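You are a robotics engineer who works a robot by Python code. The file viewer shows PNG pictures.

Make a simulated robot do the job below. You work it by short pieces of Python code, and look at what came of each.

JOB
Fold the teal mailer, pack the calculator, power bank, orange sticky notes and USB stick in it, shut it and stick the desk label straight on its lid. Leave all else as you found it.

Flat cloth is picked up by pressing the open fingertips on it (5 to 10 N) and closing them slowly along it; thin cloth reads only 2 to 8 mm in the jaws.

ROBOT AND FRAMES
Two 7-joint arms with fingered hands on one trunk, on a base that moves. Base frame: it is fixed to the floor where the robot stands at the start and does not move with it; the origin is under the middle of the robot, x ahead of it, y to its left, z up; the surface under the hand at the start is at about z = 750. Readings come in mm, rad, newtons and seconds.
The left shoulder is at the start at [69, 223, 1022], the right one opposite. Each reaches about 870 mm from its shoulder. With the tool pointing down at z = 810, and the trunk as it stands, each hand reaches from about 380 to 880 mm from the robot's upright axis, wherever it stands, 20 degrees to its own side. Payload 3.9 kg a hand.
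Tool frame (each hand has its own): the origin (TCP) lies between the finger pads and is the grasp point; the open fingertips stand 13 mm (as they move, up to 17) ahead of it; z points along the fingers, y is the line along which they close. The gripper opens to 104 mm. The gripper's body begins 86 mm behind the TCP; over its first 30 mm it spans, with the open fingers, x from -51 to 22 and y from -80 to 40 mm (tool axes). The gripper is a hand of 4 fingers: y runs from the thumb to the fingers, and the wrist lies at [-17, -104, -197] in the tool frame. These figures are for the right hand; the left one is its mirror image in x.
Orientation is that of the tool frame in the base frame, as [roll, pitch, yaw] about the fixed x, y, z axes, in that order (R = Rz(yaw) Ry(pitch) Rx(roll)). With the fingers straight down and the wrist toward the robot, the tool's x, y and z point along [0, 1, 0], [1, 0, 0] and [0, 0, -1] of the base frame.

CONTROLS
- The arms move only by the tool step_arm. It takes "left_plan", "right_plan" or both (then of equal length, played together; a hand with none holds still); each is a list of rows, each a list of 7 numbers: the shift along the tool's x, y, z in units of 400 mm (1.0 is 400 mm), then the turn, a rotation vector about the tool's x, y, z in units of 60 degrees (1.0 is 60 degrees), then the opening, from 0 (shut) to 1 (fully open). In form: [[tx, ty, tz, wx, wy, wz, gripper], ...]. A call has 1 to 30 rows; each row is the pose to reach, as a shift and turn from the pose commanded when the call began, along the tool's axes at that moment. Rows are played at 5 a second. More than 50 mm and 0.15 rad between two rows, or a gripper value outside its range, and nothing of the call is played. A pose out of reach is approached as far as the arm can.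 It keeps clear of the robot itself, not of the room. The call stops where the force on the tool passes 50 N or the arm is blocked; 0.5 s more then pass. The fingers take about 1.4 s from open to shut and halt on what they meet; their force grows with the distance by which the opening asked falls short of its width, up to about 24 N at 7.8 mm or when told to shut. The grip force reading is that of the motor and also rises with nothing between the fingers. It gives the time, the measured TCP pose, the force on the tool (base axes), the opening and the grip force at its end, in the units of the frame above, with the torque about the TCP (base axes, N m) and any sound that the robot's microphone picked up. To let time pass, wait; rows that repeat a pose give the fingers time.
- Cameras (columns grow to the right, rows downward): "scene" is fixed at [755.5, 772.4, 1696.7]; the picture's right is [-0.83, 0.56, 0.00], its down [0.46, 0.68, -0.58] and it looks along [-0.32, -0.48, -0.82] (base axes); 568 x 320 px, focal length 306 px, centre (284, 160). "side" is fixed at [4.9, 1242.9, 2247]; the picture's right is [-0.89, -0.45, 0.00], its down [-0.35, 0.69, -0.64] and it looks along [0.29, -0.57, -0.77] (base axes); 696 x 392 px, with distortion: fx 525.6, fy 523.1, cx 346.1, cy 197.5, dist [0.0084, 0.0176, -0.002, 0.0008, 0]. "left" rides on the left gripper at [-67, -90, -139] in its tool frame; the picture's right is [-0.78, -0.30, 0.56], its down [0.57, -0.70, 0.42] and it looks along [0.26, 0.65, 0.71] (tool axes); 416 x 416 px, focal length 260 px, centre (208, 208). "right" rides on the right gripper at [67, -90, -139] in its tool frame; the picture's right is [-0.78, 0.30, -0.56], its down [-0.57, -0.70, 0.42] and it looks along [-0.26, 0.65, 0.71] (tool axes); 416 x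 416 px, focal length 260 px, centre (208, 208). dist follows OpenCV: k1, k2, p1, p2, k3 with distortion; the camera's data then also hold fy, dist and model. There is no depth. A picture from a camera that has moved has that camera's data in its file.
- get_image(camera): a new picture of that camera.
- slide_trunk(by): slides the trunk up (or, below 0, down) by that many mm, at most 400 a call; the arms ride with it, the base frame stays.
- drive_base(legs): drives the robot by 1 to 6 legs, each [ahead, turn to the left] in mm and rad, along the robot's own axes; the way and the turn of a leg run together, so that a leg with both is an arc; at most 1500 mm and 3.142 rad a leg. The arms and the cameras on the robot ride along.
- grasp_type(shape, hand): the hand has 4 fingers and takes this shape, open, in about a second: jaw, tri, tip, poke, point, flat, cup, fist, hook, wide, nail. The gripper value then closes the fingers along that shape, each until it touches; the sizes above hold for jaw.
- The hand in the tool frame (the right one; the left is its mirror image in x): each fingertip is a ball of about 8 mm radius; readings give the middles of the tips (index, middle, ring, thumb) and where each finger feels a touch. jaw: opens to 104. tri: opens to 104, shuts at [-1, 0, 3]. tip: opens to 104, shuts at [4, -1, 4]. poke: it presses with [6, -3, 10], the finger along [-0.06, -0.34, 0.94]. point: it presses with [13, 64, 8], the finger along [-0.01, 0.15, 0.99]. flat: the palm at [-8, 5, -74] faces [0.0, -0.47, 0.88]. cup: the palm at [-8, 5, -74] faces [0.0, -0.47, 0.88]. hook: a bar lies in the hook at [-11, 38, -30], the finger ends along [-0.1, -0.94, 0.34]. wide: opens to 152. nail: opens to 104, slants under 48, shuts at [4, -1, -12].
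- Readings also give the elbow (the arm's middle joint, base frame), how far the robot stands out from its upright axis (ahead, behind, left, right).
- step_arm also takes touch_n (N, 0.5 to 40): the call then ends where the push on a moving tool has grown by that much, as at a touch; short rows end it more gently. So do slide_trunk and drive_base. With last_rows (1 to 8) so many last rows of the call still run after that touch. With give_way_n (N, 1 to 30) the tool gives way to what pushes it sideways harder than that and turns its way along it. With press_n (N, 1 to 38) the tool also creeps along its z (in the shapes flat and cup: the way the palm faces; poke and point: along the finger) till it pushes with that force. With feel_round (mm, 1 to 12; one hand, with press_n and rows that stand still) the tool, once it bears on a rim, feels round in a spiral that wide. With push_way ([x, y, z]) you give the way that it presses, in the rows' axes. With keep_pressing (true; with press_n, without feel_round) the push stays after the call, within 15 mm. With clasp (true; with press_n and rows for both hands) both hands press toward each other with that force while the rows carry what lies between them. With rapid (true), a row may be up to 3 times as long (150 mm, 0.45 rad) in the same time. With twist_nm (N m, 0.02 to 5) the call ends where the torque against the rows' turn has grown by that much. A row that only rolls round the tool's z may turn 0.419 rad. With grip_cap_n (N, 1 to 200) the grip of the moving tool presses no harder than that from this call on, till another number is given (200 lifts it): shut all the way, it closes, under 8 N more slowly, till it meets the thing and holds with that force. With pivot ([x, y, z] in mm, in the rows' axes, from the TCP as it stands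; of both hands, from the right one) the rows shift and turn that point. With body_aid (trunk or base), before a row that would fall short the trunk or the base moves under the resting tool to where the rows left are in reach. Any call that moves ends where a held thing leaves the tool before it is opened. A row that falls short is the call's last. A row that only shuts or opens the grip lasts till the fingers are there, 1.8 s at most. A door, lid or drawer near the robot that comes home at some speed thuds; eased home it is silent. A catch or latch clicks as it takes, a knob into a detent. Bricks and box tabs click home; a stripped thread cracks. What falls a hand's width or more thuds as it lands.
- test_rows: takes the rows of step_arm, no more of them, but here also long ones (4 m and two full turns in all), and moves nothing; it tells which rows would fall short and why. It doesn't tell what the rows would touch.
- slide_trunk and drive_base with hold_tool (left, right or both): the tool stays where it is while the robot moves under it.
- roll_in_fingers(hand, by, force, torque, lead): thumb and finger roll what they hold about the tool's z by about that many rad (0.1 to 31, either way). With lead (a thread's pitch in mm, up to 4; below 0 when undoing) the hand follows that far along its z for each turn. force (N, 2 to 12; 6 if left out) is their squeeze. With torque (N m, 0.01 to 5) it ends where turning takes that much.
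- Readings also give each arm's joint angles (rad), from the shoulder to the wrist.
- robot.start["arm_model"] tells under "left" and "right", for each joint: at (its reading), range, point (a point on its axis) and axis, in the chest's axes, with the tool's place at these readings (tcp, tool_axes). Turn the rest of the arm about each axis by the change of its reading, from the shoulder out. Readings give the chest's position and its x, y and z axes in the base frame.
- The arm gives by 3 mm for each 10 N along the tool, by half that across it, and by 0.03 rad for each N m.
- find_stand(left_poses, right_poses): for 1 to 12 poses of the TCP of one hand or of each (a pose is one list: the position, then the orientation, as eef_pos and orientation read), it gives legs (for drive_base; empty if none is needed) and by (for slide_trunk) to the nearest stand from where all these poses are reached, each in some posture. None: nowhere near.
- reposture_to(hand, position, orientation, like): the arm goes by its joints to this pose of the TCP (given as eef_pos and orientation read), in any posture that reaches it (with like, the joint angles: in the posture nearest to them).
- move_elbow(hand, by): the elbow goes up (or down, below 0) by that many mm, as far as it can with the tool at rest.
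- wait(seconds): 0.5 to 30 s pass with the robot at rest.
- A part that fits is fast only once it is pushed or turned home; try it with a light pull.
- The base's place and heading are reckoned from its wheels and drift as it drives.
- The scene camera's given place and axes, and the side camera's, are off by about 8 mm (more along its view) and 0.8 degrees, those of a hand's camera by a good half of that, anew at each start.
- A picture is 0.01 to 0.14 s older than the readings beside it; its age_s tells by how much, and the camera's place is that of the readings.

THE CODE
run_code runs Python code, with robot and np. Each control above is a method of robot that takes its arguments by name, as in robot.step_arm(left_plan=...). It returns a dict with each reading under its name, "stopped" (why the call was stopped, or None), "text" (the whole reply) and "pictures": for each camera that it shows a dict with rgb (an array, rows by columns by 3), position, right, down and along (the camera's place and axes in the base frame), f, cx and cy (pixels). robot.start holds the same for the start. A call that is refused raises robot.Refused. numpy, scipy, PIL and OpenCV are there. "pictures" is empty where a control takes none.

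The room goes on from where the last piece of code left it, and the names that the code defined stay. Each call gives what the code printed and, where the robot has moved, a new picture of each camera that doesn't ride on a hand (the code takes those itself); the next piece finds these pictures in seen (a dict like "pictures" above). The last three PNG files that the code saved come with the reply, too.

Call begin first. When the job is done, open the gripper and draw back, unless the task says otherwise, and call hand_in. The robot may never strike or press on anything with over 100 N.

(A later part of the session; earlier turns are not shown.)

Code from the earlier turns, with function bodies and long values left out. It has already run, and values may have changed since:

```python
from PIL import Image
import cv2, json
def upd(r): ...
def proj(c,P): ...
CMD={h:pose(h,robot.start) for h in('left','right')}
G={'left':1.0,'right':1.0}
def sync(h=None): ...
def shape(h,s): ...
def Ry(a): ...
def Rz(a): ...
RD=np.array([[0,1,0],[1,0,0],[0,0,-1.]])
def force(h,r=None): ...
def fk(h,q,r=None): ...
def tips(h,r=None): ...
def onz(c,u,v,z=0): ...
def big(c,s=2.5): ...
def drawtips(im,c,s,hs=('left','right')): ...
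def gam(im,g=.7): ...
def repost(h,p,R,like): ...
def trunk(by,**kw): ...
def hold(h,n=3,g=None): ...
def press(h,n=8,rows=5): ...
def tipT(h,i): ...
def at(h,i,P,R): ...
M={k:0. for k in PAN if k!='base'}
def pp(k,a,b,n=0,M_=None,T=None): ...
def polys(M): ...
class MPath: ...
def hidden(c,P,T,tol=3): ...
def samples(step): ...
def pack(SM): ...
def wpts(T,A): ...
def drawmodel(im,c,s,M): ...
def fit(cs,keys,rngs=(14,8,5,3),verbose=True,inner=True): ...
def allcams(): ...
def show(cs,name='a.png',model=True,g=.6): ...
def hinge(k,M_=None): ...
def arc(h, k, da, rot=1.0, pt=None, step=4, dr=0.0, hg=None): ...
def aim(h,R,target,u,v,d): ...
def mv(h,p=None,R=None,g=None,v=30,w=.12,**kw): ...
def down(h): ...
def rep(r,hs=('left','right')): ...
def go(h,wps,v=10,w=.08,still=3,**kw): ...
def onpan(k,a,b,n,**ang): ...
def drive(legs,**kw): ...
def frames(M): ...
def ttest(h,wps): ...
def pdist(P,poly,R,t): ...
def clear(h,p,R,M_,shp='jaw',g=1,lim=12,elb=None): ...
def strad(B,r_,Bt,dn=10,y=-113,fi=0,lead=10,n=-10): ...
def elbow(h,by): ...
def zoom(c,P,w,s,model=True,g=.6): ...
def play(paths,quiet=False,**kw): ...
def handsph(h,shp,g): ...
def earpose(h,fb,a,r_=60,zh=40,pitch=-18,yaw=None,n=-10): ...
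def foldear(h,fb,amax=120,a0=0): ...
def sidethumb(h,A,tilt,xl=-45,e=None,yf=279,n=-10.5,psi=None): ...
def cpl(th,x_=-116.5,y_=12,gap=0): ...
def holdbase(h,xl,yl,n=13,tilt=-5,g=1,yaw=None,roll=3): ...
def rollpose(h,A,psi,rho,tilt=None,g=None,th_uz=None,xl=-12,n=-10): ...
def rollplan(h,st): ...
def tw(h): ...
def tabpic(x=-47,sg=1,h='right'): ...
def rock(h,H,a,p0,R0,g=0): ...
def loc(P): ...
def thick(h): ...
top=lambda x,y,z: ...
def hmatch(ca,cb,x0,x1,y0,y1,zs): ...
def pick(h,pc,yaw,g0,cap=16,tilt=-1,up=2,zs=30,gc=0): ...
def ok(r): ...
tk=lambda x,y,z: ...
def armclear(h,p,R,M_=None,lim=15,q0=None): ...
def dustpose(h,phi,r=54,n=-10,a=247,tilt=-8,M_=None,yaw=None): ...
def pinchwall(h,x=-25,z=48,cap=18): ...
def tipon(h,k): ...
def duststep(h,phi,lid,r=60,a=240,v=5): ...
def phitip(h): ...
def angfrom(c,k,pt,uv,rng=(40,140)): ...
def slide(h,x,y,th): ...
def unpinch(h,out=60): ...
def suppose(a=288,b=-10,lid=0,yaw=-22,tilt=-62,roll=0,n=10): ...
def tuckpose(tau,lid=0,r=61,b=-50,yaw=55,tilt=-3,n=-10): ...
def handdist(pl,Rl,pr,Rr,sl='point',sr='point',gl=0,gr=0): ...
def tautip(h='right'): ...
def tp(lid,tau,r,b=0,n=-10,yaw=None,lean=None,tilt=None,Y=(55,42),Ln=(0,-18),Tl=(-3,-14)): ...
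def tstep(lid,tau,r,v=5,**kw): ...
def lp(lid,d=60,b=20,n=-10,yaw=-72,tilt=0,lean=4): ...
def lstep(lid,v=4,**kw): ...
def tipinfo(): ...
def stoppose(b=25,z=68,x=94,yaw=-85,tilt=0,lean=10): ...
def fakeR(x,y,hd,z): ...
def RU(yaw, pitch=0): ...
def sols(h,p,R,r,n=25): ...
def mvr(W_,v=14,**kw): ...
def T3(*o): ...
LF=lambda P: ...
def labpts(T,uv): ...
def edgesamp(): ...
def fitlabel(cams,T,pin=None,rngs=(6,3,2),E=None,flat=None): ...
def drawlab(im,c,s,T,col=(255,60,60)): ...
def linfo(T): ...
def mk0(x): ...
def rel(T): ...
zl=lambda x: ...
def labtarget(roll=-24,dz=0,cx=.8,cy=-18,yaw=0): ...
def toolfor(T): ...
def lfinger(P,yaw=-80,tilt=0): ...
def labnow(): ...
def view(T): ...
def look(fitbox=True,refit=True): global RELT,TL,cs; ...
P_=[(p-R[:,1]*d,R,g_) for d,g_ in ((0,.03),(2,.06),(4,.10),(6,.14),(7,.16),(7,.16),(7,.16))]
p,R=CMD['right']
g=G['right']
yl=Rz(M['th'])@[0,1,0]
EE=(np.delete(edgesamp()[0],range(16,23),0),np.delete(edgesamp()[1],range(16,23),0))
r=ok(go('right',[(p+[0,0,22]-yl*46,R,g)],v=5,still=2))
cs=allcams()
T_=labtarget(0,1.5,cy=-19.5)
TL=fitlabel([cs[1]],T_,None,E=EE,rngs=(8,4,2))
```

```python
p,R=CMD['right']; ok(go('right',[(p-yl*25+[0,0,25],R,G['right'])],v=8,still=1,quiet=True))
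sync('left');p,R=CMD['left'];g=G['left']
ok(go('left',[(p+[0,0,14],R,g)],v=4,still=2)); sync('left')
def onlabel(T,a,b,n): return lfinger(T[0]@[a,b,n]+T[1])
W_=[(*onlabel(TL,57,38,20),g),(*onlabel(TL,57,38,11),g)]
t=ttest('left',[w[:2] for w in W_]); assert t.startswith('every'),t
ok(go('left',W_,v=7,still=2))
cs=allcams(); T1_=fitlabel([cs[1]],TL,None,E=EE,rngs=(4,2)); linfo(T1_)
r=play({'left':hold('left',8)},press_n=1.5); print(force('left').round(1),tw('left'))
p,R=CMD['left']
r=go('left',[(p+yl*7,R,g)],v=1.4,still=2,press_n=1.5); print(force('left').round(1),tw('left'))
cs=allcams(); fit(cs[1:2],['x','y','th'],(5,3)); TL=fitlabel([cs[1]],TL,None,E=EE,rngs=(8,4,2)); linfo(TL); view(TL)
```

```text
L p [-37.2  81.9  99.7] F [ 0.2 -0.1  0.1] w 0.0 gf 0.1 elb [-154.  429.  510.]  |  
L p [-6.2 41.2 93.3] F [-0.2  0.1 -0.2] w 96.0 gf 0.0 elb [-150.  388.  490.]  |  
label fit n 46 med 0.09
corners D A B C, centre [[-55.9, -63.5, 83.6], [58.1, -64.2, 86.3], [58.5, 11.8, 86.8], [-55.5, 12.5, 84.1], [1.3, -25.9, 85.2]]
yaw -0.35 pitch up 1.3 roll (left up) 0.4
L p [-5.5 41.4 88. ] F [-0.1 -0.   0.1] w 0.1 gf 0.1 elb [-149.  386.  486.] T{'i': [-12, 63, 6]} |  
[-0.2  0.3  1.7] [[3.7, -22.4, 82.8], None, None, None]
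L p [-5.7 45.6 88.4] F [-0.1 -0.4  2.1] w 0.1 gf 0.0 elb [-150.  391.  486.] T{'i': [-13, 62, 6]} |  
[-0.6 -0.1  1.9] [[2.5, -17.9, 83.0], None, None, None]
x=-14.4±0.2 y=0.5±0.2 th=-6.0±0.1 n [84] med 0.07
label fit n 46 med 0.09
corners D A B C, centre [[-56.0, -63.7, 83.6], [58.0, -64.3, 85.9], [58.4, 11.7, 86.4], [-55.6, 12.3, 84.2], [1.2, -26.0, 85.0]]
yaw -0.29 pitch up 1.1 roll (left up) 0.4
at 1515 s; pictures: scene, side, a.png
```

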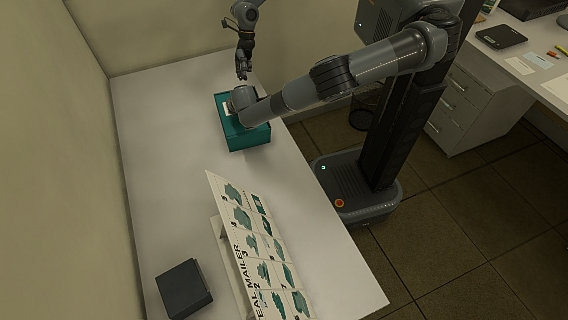

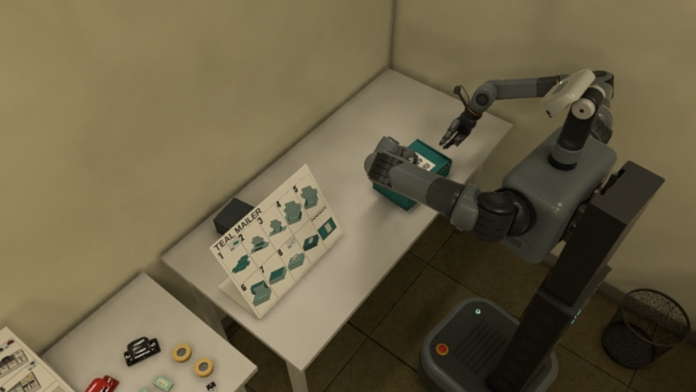

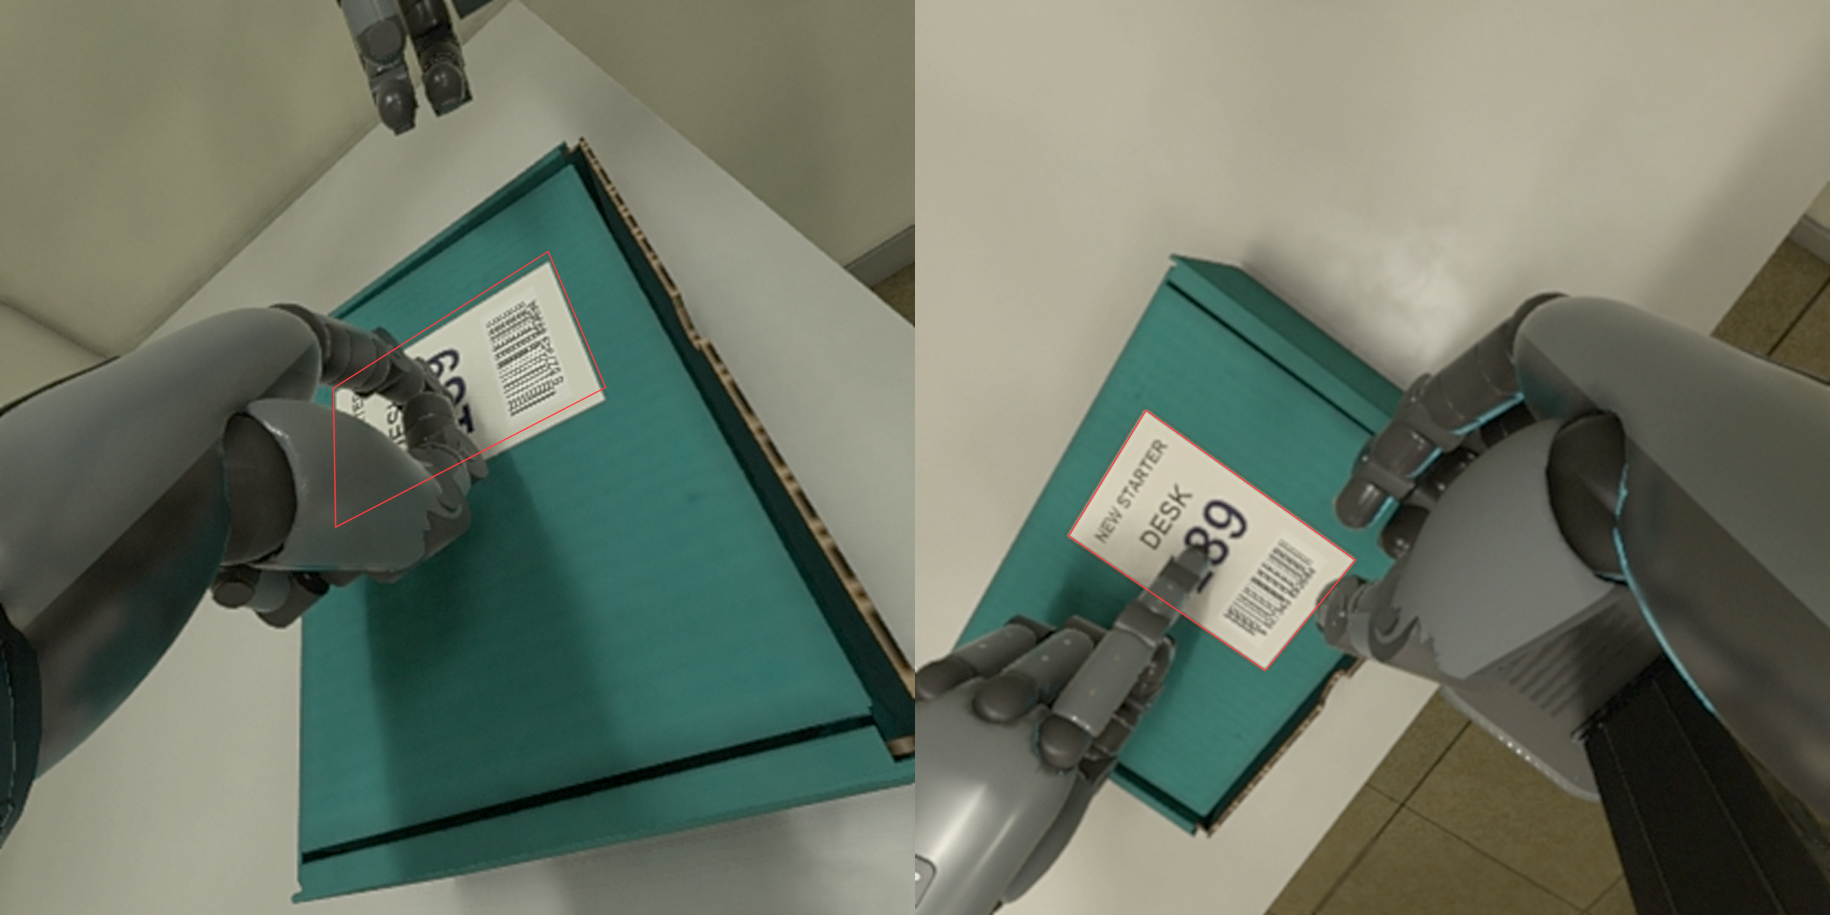

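```python
Tp=(TL[0],TL[1]+[0,0,-2.5]+yl*1.5)
g=G['left']
def dab(a,b,F=9):
    p,R=CMD['left']
    W_=[(p+[0,0,7],R,g),(*onlabel(Tp,a,b,16),g),(*onlabel(Tp,a,b,9.5),g)]
    t=ttest('left',[w[:2] for w in W_]); assert t.startswith('every'),t
    ok(go('left',W_,v=9,still=1,quiet=True))
    r=play({'left':hold('left',9)},press_n=F,quiet=True); assert not r['stopped'],r['stopped']
    print((a,b),force('left').round(1),tw('left')[:1],r.get('heard'))
for a,b in ((57,38),(22,38),(92,38),(103,11),(103,65),(57,65),(11,65),(11,11),(57,11)): dab(a,b)
p,R=CMD['left']; ok(go('left',[(p+[0,0,15],R,g),(p+[-10,95,60],R,g)],v=10))
cs=allcams(); fit(cs[1:2],['x','y','th'],(5,3)); TL=fitlabel([cs[1]],TL,None,rngs=(8,4,2),E=EE); linfo(TL); view(TL)
```

```text
(57, 38) [-0.2  2.6  8.6] [[2.3, -25.4, 81.8]] None
(22, 38) [0.7 1.9 8.5] [[-35.2, -28.6, 81.4]] None
(92, 38) [-1.5  1.2  8.3] [[37.1, -25.3, 83.3]] None
(103, 11) [-0.4  1.6  7.9] [[46.9, -55.5, 81.4]] None
(103, 65) [0.7 2.3 8.7] [[46.5, -0.4, 83.3]] None
(57, 65) [-0.3  2.2  9.2] [[1.5, -1.5, 82.1]] None
(11, 65) [0.2 3.3 9.2] [[-42.7, 0.2, 80.9]] None
(11, 11) [-1.5  2.6  8. ] [[-44.5, -55.5, 80.1]] None
(57, 11) [-1.  4.  9.] [[0.8, -54.0, 81.6]] None
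L p [-21.4 108.  144.9] F [-0.1  0.   0.4] w 95.8 gf 0.1 elb [-157.  445.  551.]  |  
x=-14.4±0.2 y=0.2±0.2 th=-6.1±0.1 n [102] med 0.18
label fit n 49 med 0.1
corners D A B C, centre [[-55.9, -63.6, 83.4], [58.1, -64.0, 85.7], [58.3, 12.0, 86.4], [-55.6, 12.4, 84.1], [1.2, -25.8, 84.9]]
yaw -0.2 pitch up 1.1 roll (left up) 0.5
at 1555 s; pictures: scene, side, a.png
```

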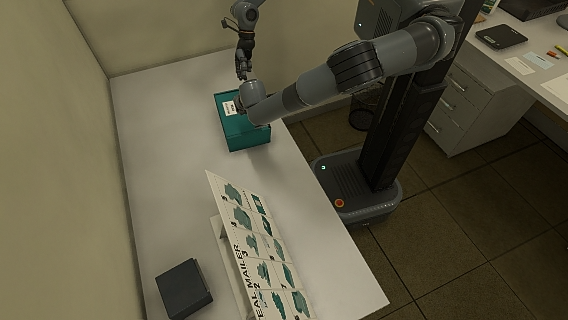

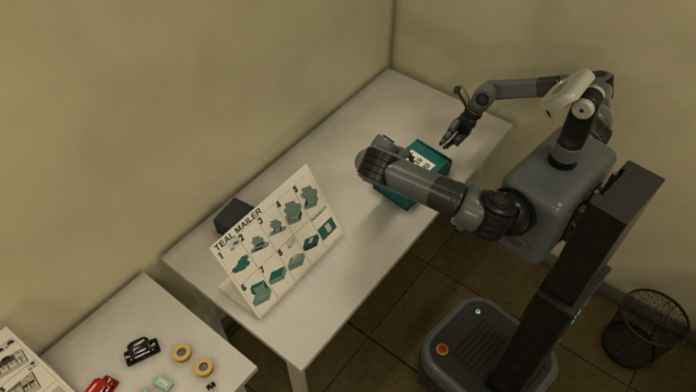

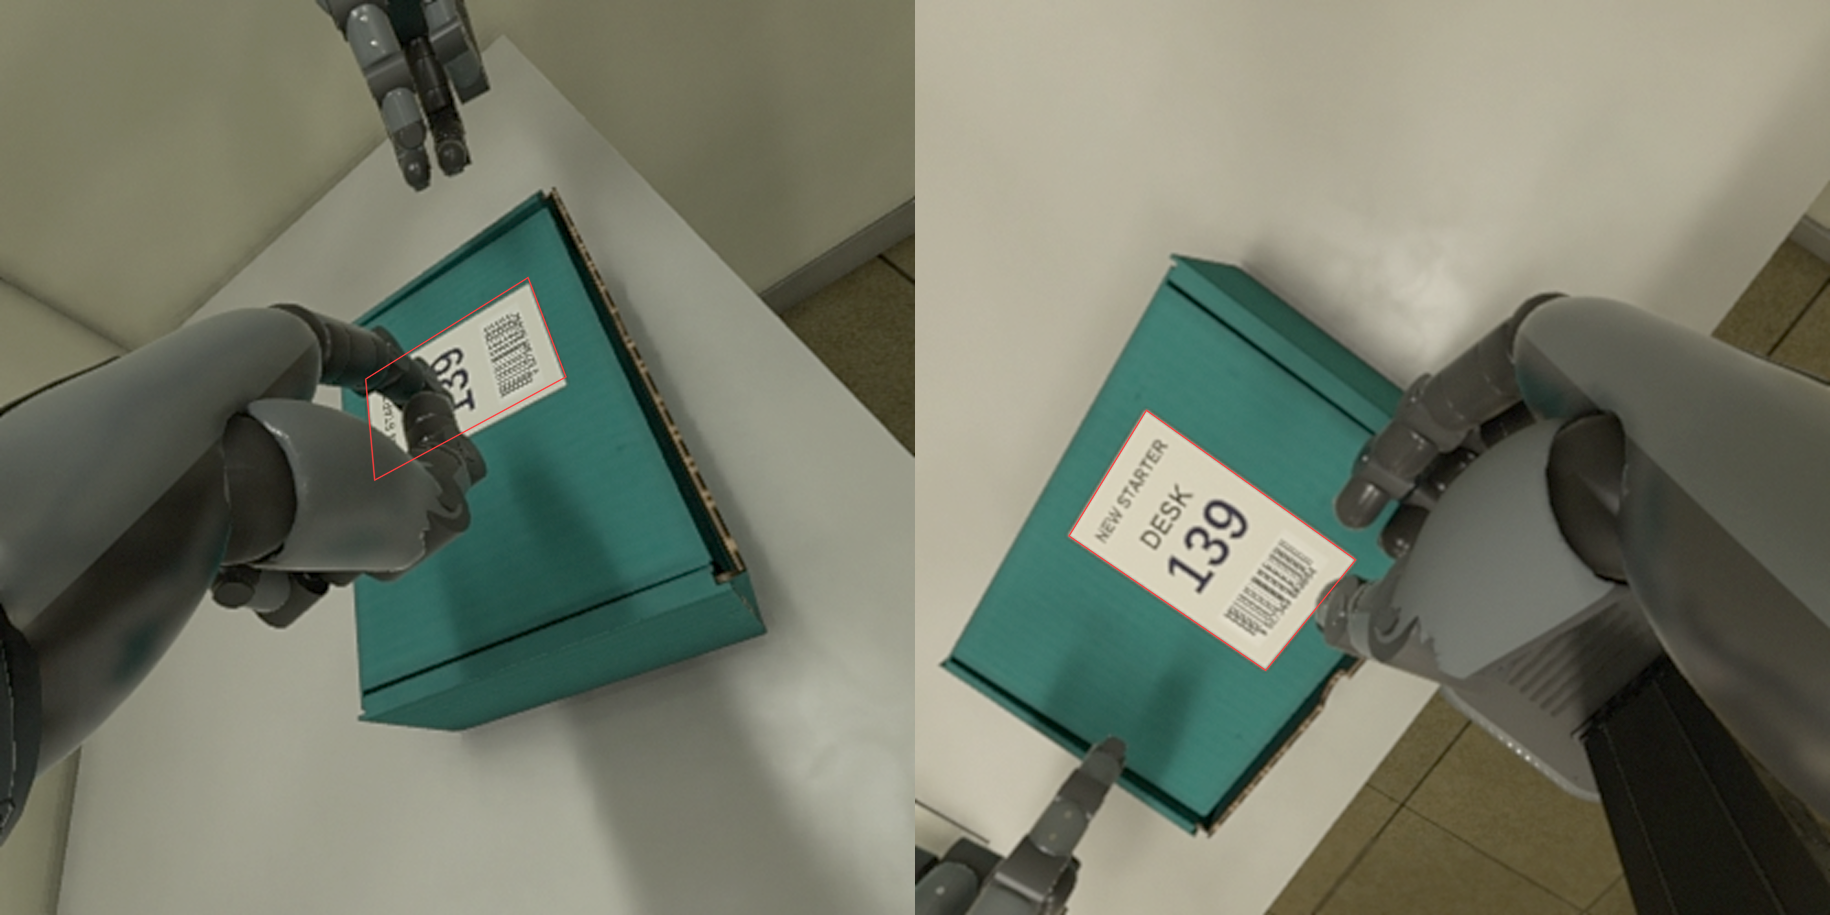

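```python
ctop=cs[1]
p,R=CMD['right']
W_=[(p+[-10,-60,70],R,G['right']),(np.array([-130,-215,235.]),R,G['right'])]
t=ttest('right',[w[:2] for w in W_]); assert t.startswith('every'),t
ok(go('right',W_,v=14))
p,R=CMD['left']
W_=[(np.array([-85,200,215.]),Rz(-78)@Ry(-4)@RD,G['left'])]
t=ttest('left',[w[:2] for w in W_]); assert t.startswith('every'),t
ok(go('left',W_,v=12))
shape('right','jaw'); shape('left','jaw'); sync()
r=play({'left':hold('left',6,g=1),'right':hold('right',6,g=1)},grip_cap_n=200)
r=upd(robot.wait(seconds=10)); print(r.get('heard'),r['left_grip_width'],r['right_grip_width'])
cs=allcams(); fit(cs[:2],['x','y','th','F'],(5,3)); show(cs,model=False)
# straight-down view of the lid in box axes
s=4; X,Y=np.meshgrid(110-np.arange(220*s)/s,150-np.arange(300*s)/s,indexing='ij')
P=np.stack([X,Y,zl(X)+1],-1).reshape(-1,3)@Rz(M['th']).T+[M['x'],M['y'],0]
uv=proj(ctop,P).reshape(*X.shape,2).astype(np.float32)-.5
Image.fromarray(gam(cv2.remap(np.ascontiguousarray(ctop['rgb']),uv[...,0],uv[...,1],cv2.INTER_CUBIC),.7)).save('b.png')
s0=robot.start['pictures']['scene']['rgb']; Image.fromarray(np.hstack([cv2.resize(gam(a,.7),None,fx=1.5,fy=1.5) for a in (np.ascontiguousarray(s0),np.ascontiguousarray(cs[2]['rgb']))])).save('c.png')
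```

```text
R p [-129.2 -216.3  236.9] F [-0.3  0.5 -0. ] w 18.2 gf 0.1 elb [-523. -332.  548.]  |  
L p [-85.3 197.7 213.8] F [ 0.  -0.2  0.1] w 95.8 gf 0.1 elb [-228.  555.  616.]  |  
L p [-85.5 197.8 213.8] F [ 0.1 -0.1  0. ] w 100.3 gf 0.0 elb [-228.  555.  616.]  | R p [-129.4 -216.3  237. ] F [-0.2  0.   0. ] w 96.6 gf 0.0 elb [-523. -332.  548.]  |  
None 100.3 96.6
x=-14.8±0.2 y=0.3±0.2 th=-6.3±0.1 F=86.9±0.2 n [104, 175] med 0.22
at 1575 s; pictures: scene, side, a.png, b.png, c.png
```

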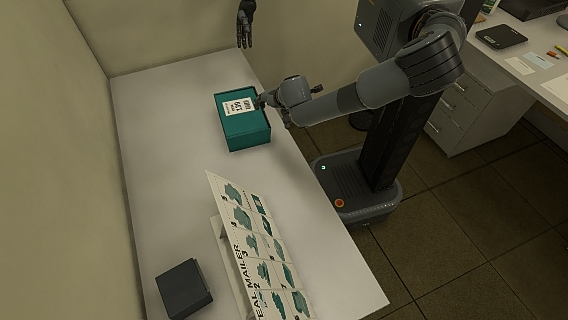

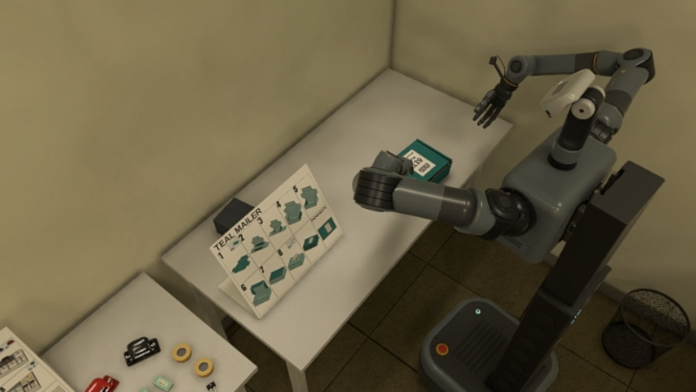

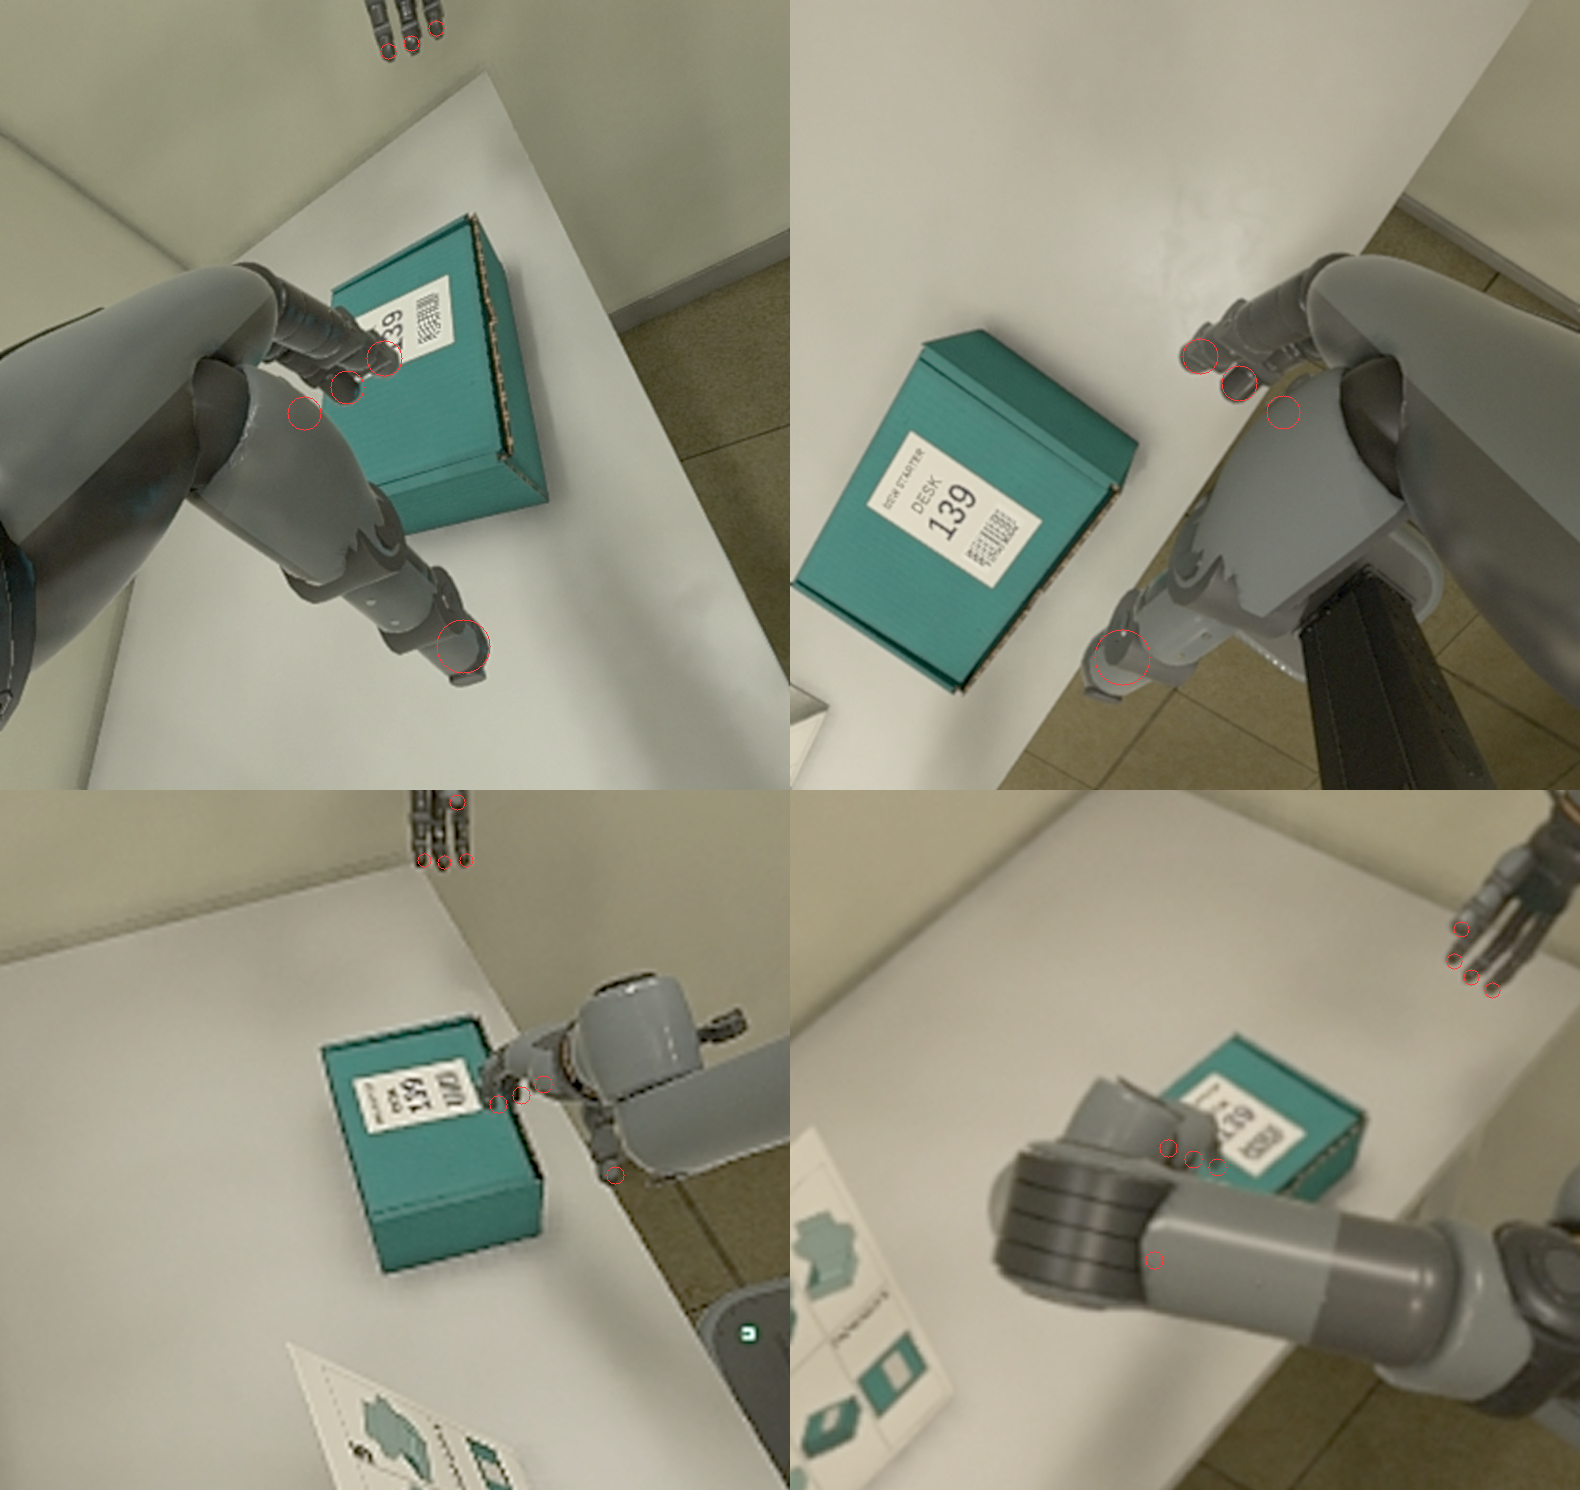

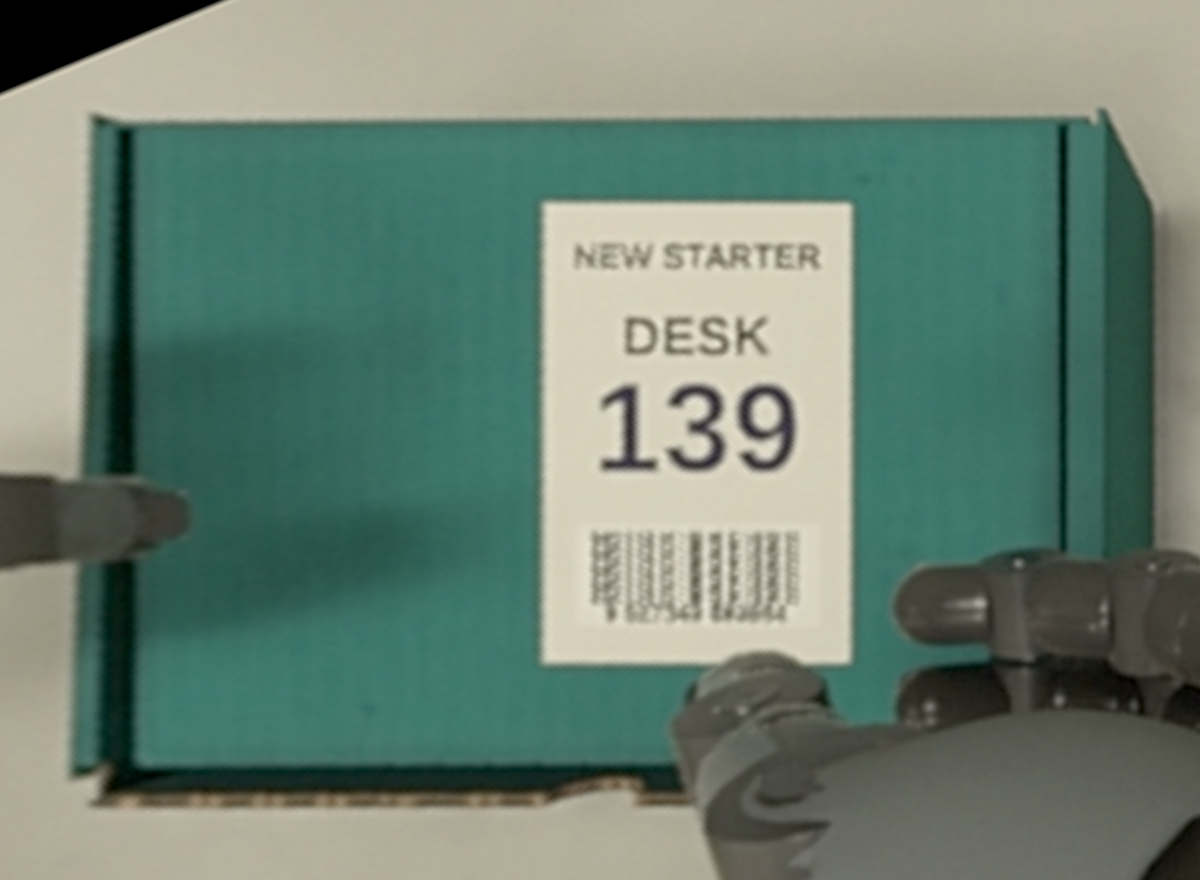

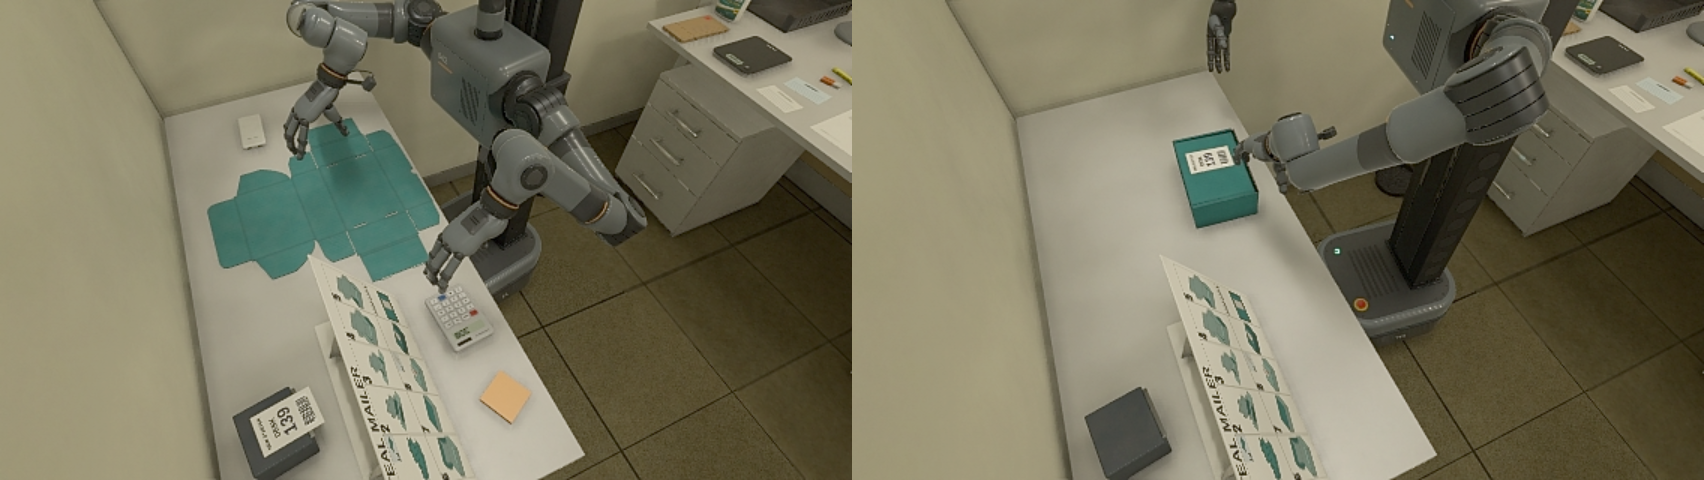

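```python
r=drive([[-130,0]]); print(r['stopped'],r.get('heard'))
r=upd(robot.wait(seconds=5))
cs=allcams(); show(cs,model=False)
```

```text
L p [-214.6  215.7  214.4] F [ 0.2 -0.3  0.3] w 100.3 gf 0.1 elb [-355.  574.  614.]  | R p [-257.1 -198.   237. ] F [0.5 0.4 0.7] w 96.6 gf 0.1 elb [-648. -312.  548.]  |  
chest [-685.63  202.23  492.1 ]
None None
at 1584 s; pictures: scene, side, a.png
```

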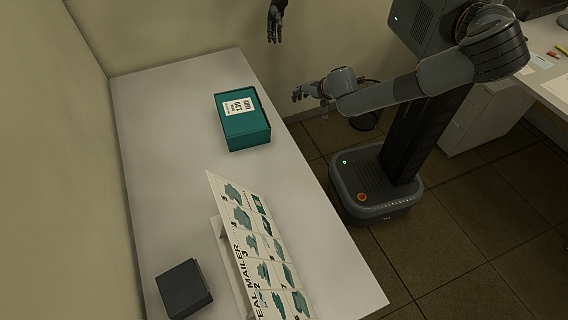

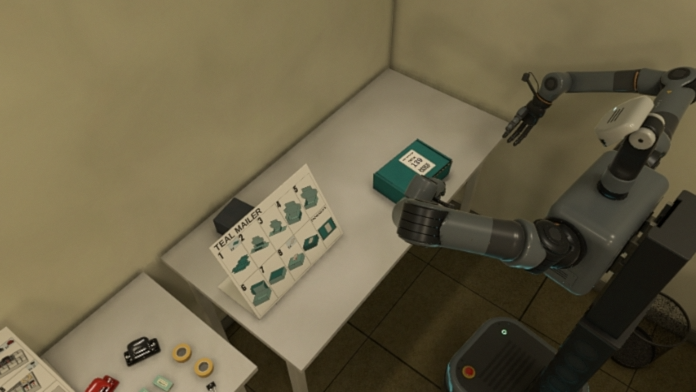

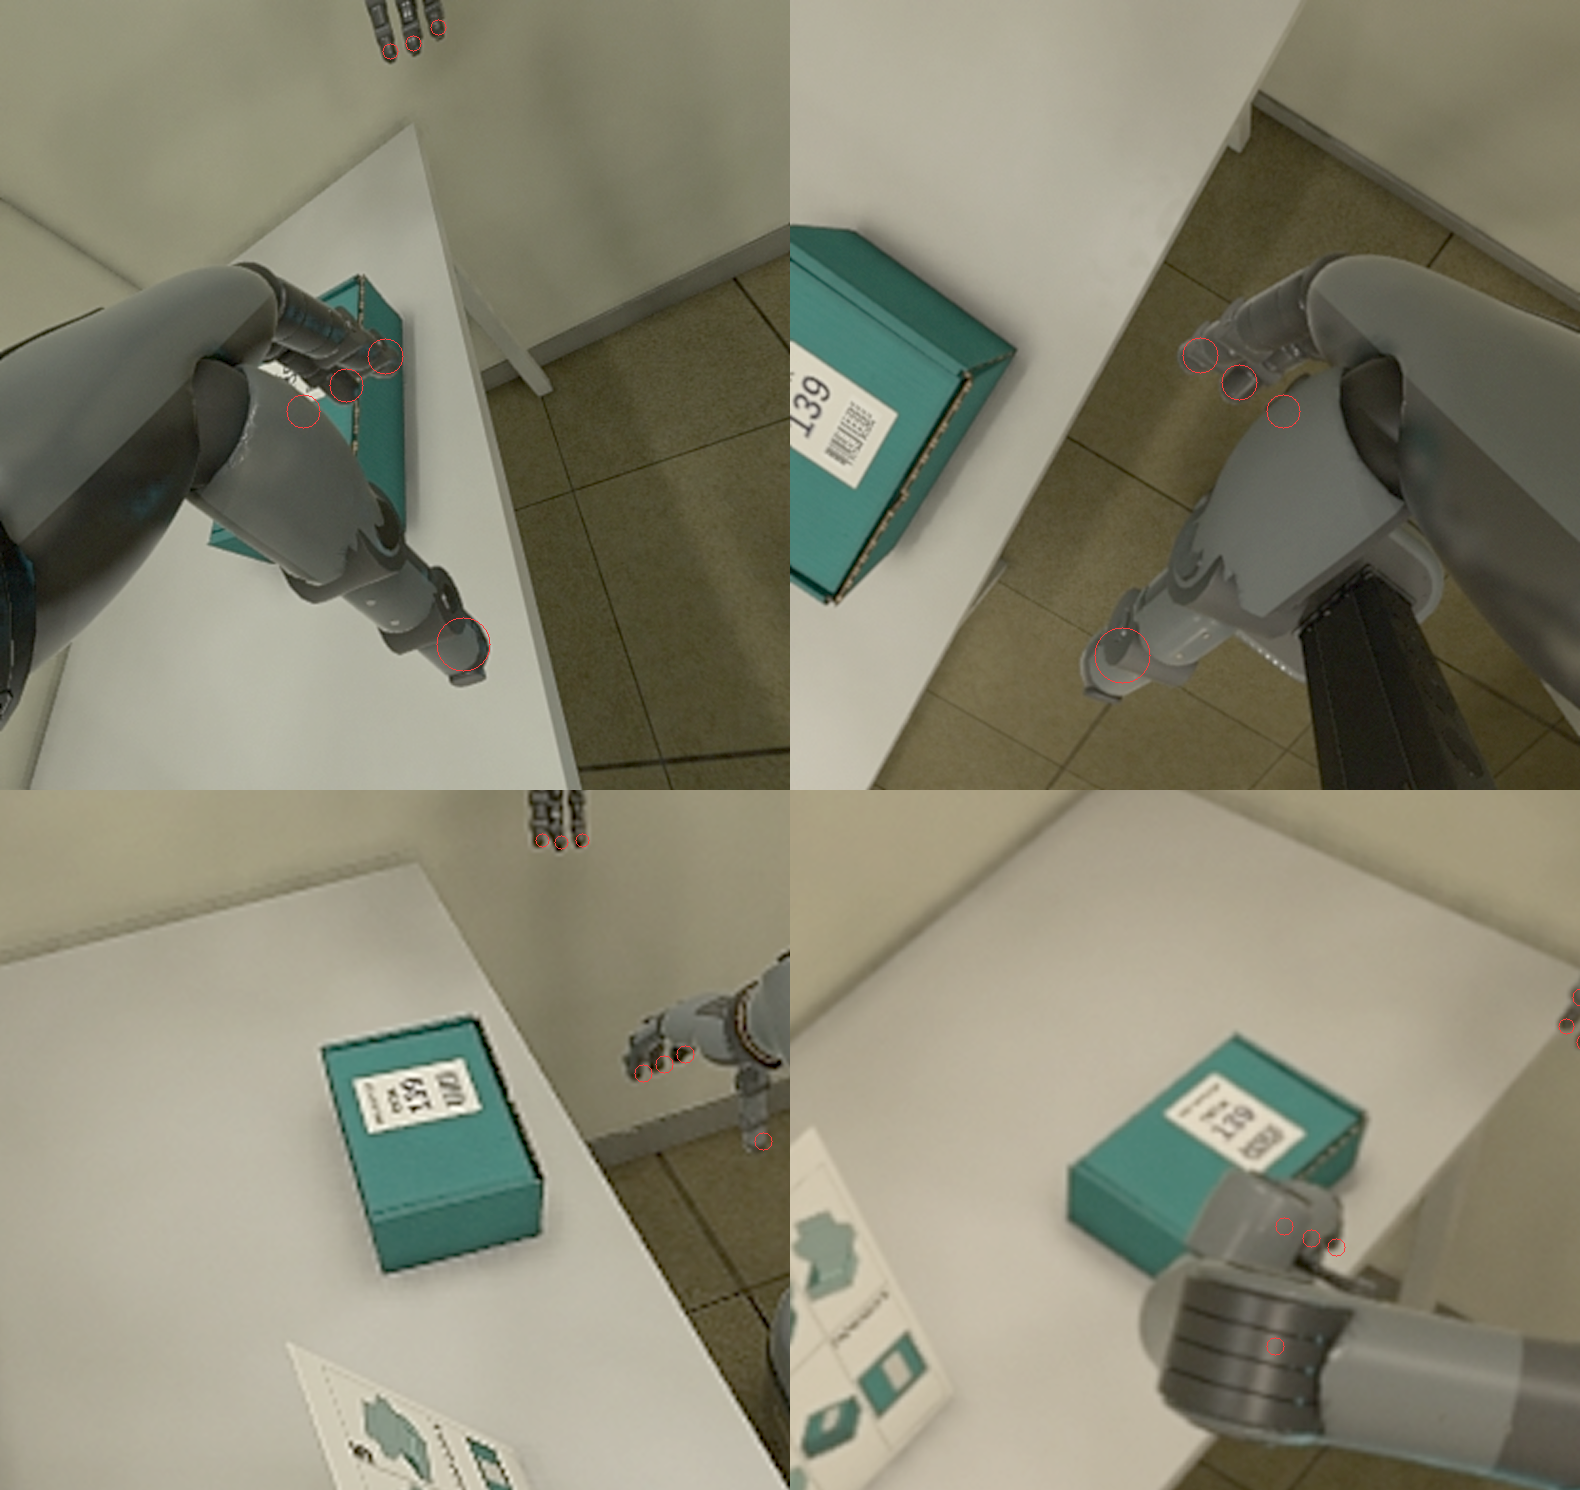

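Request:
hand_in()

```text
Handed in.
```

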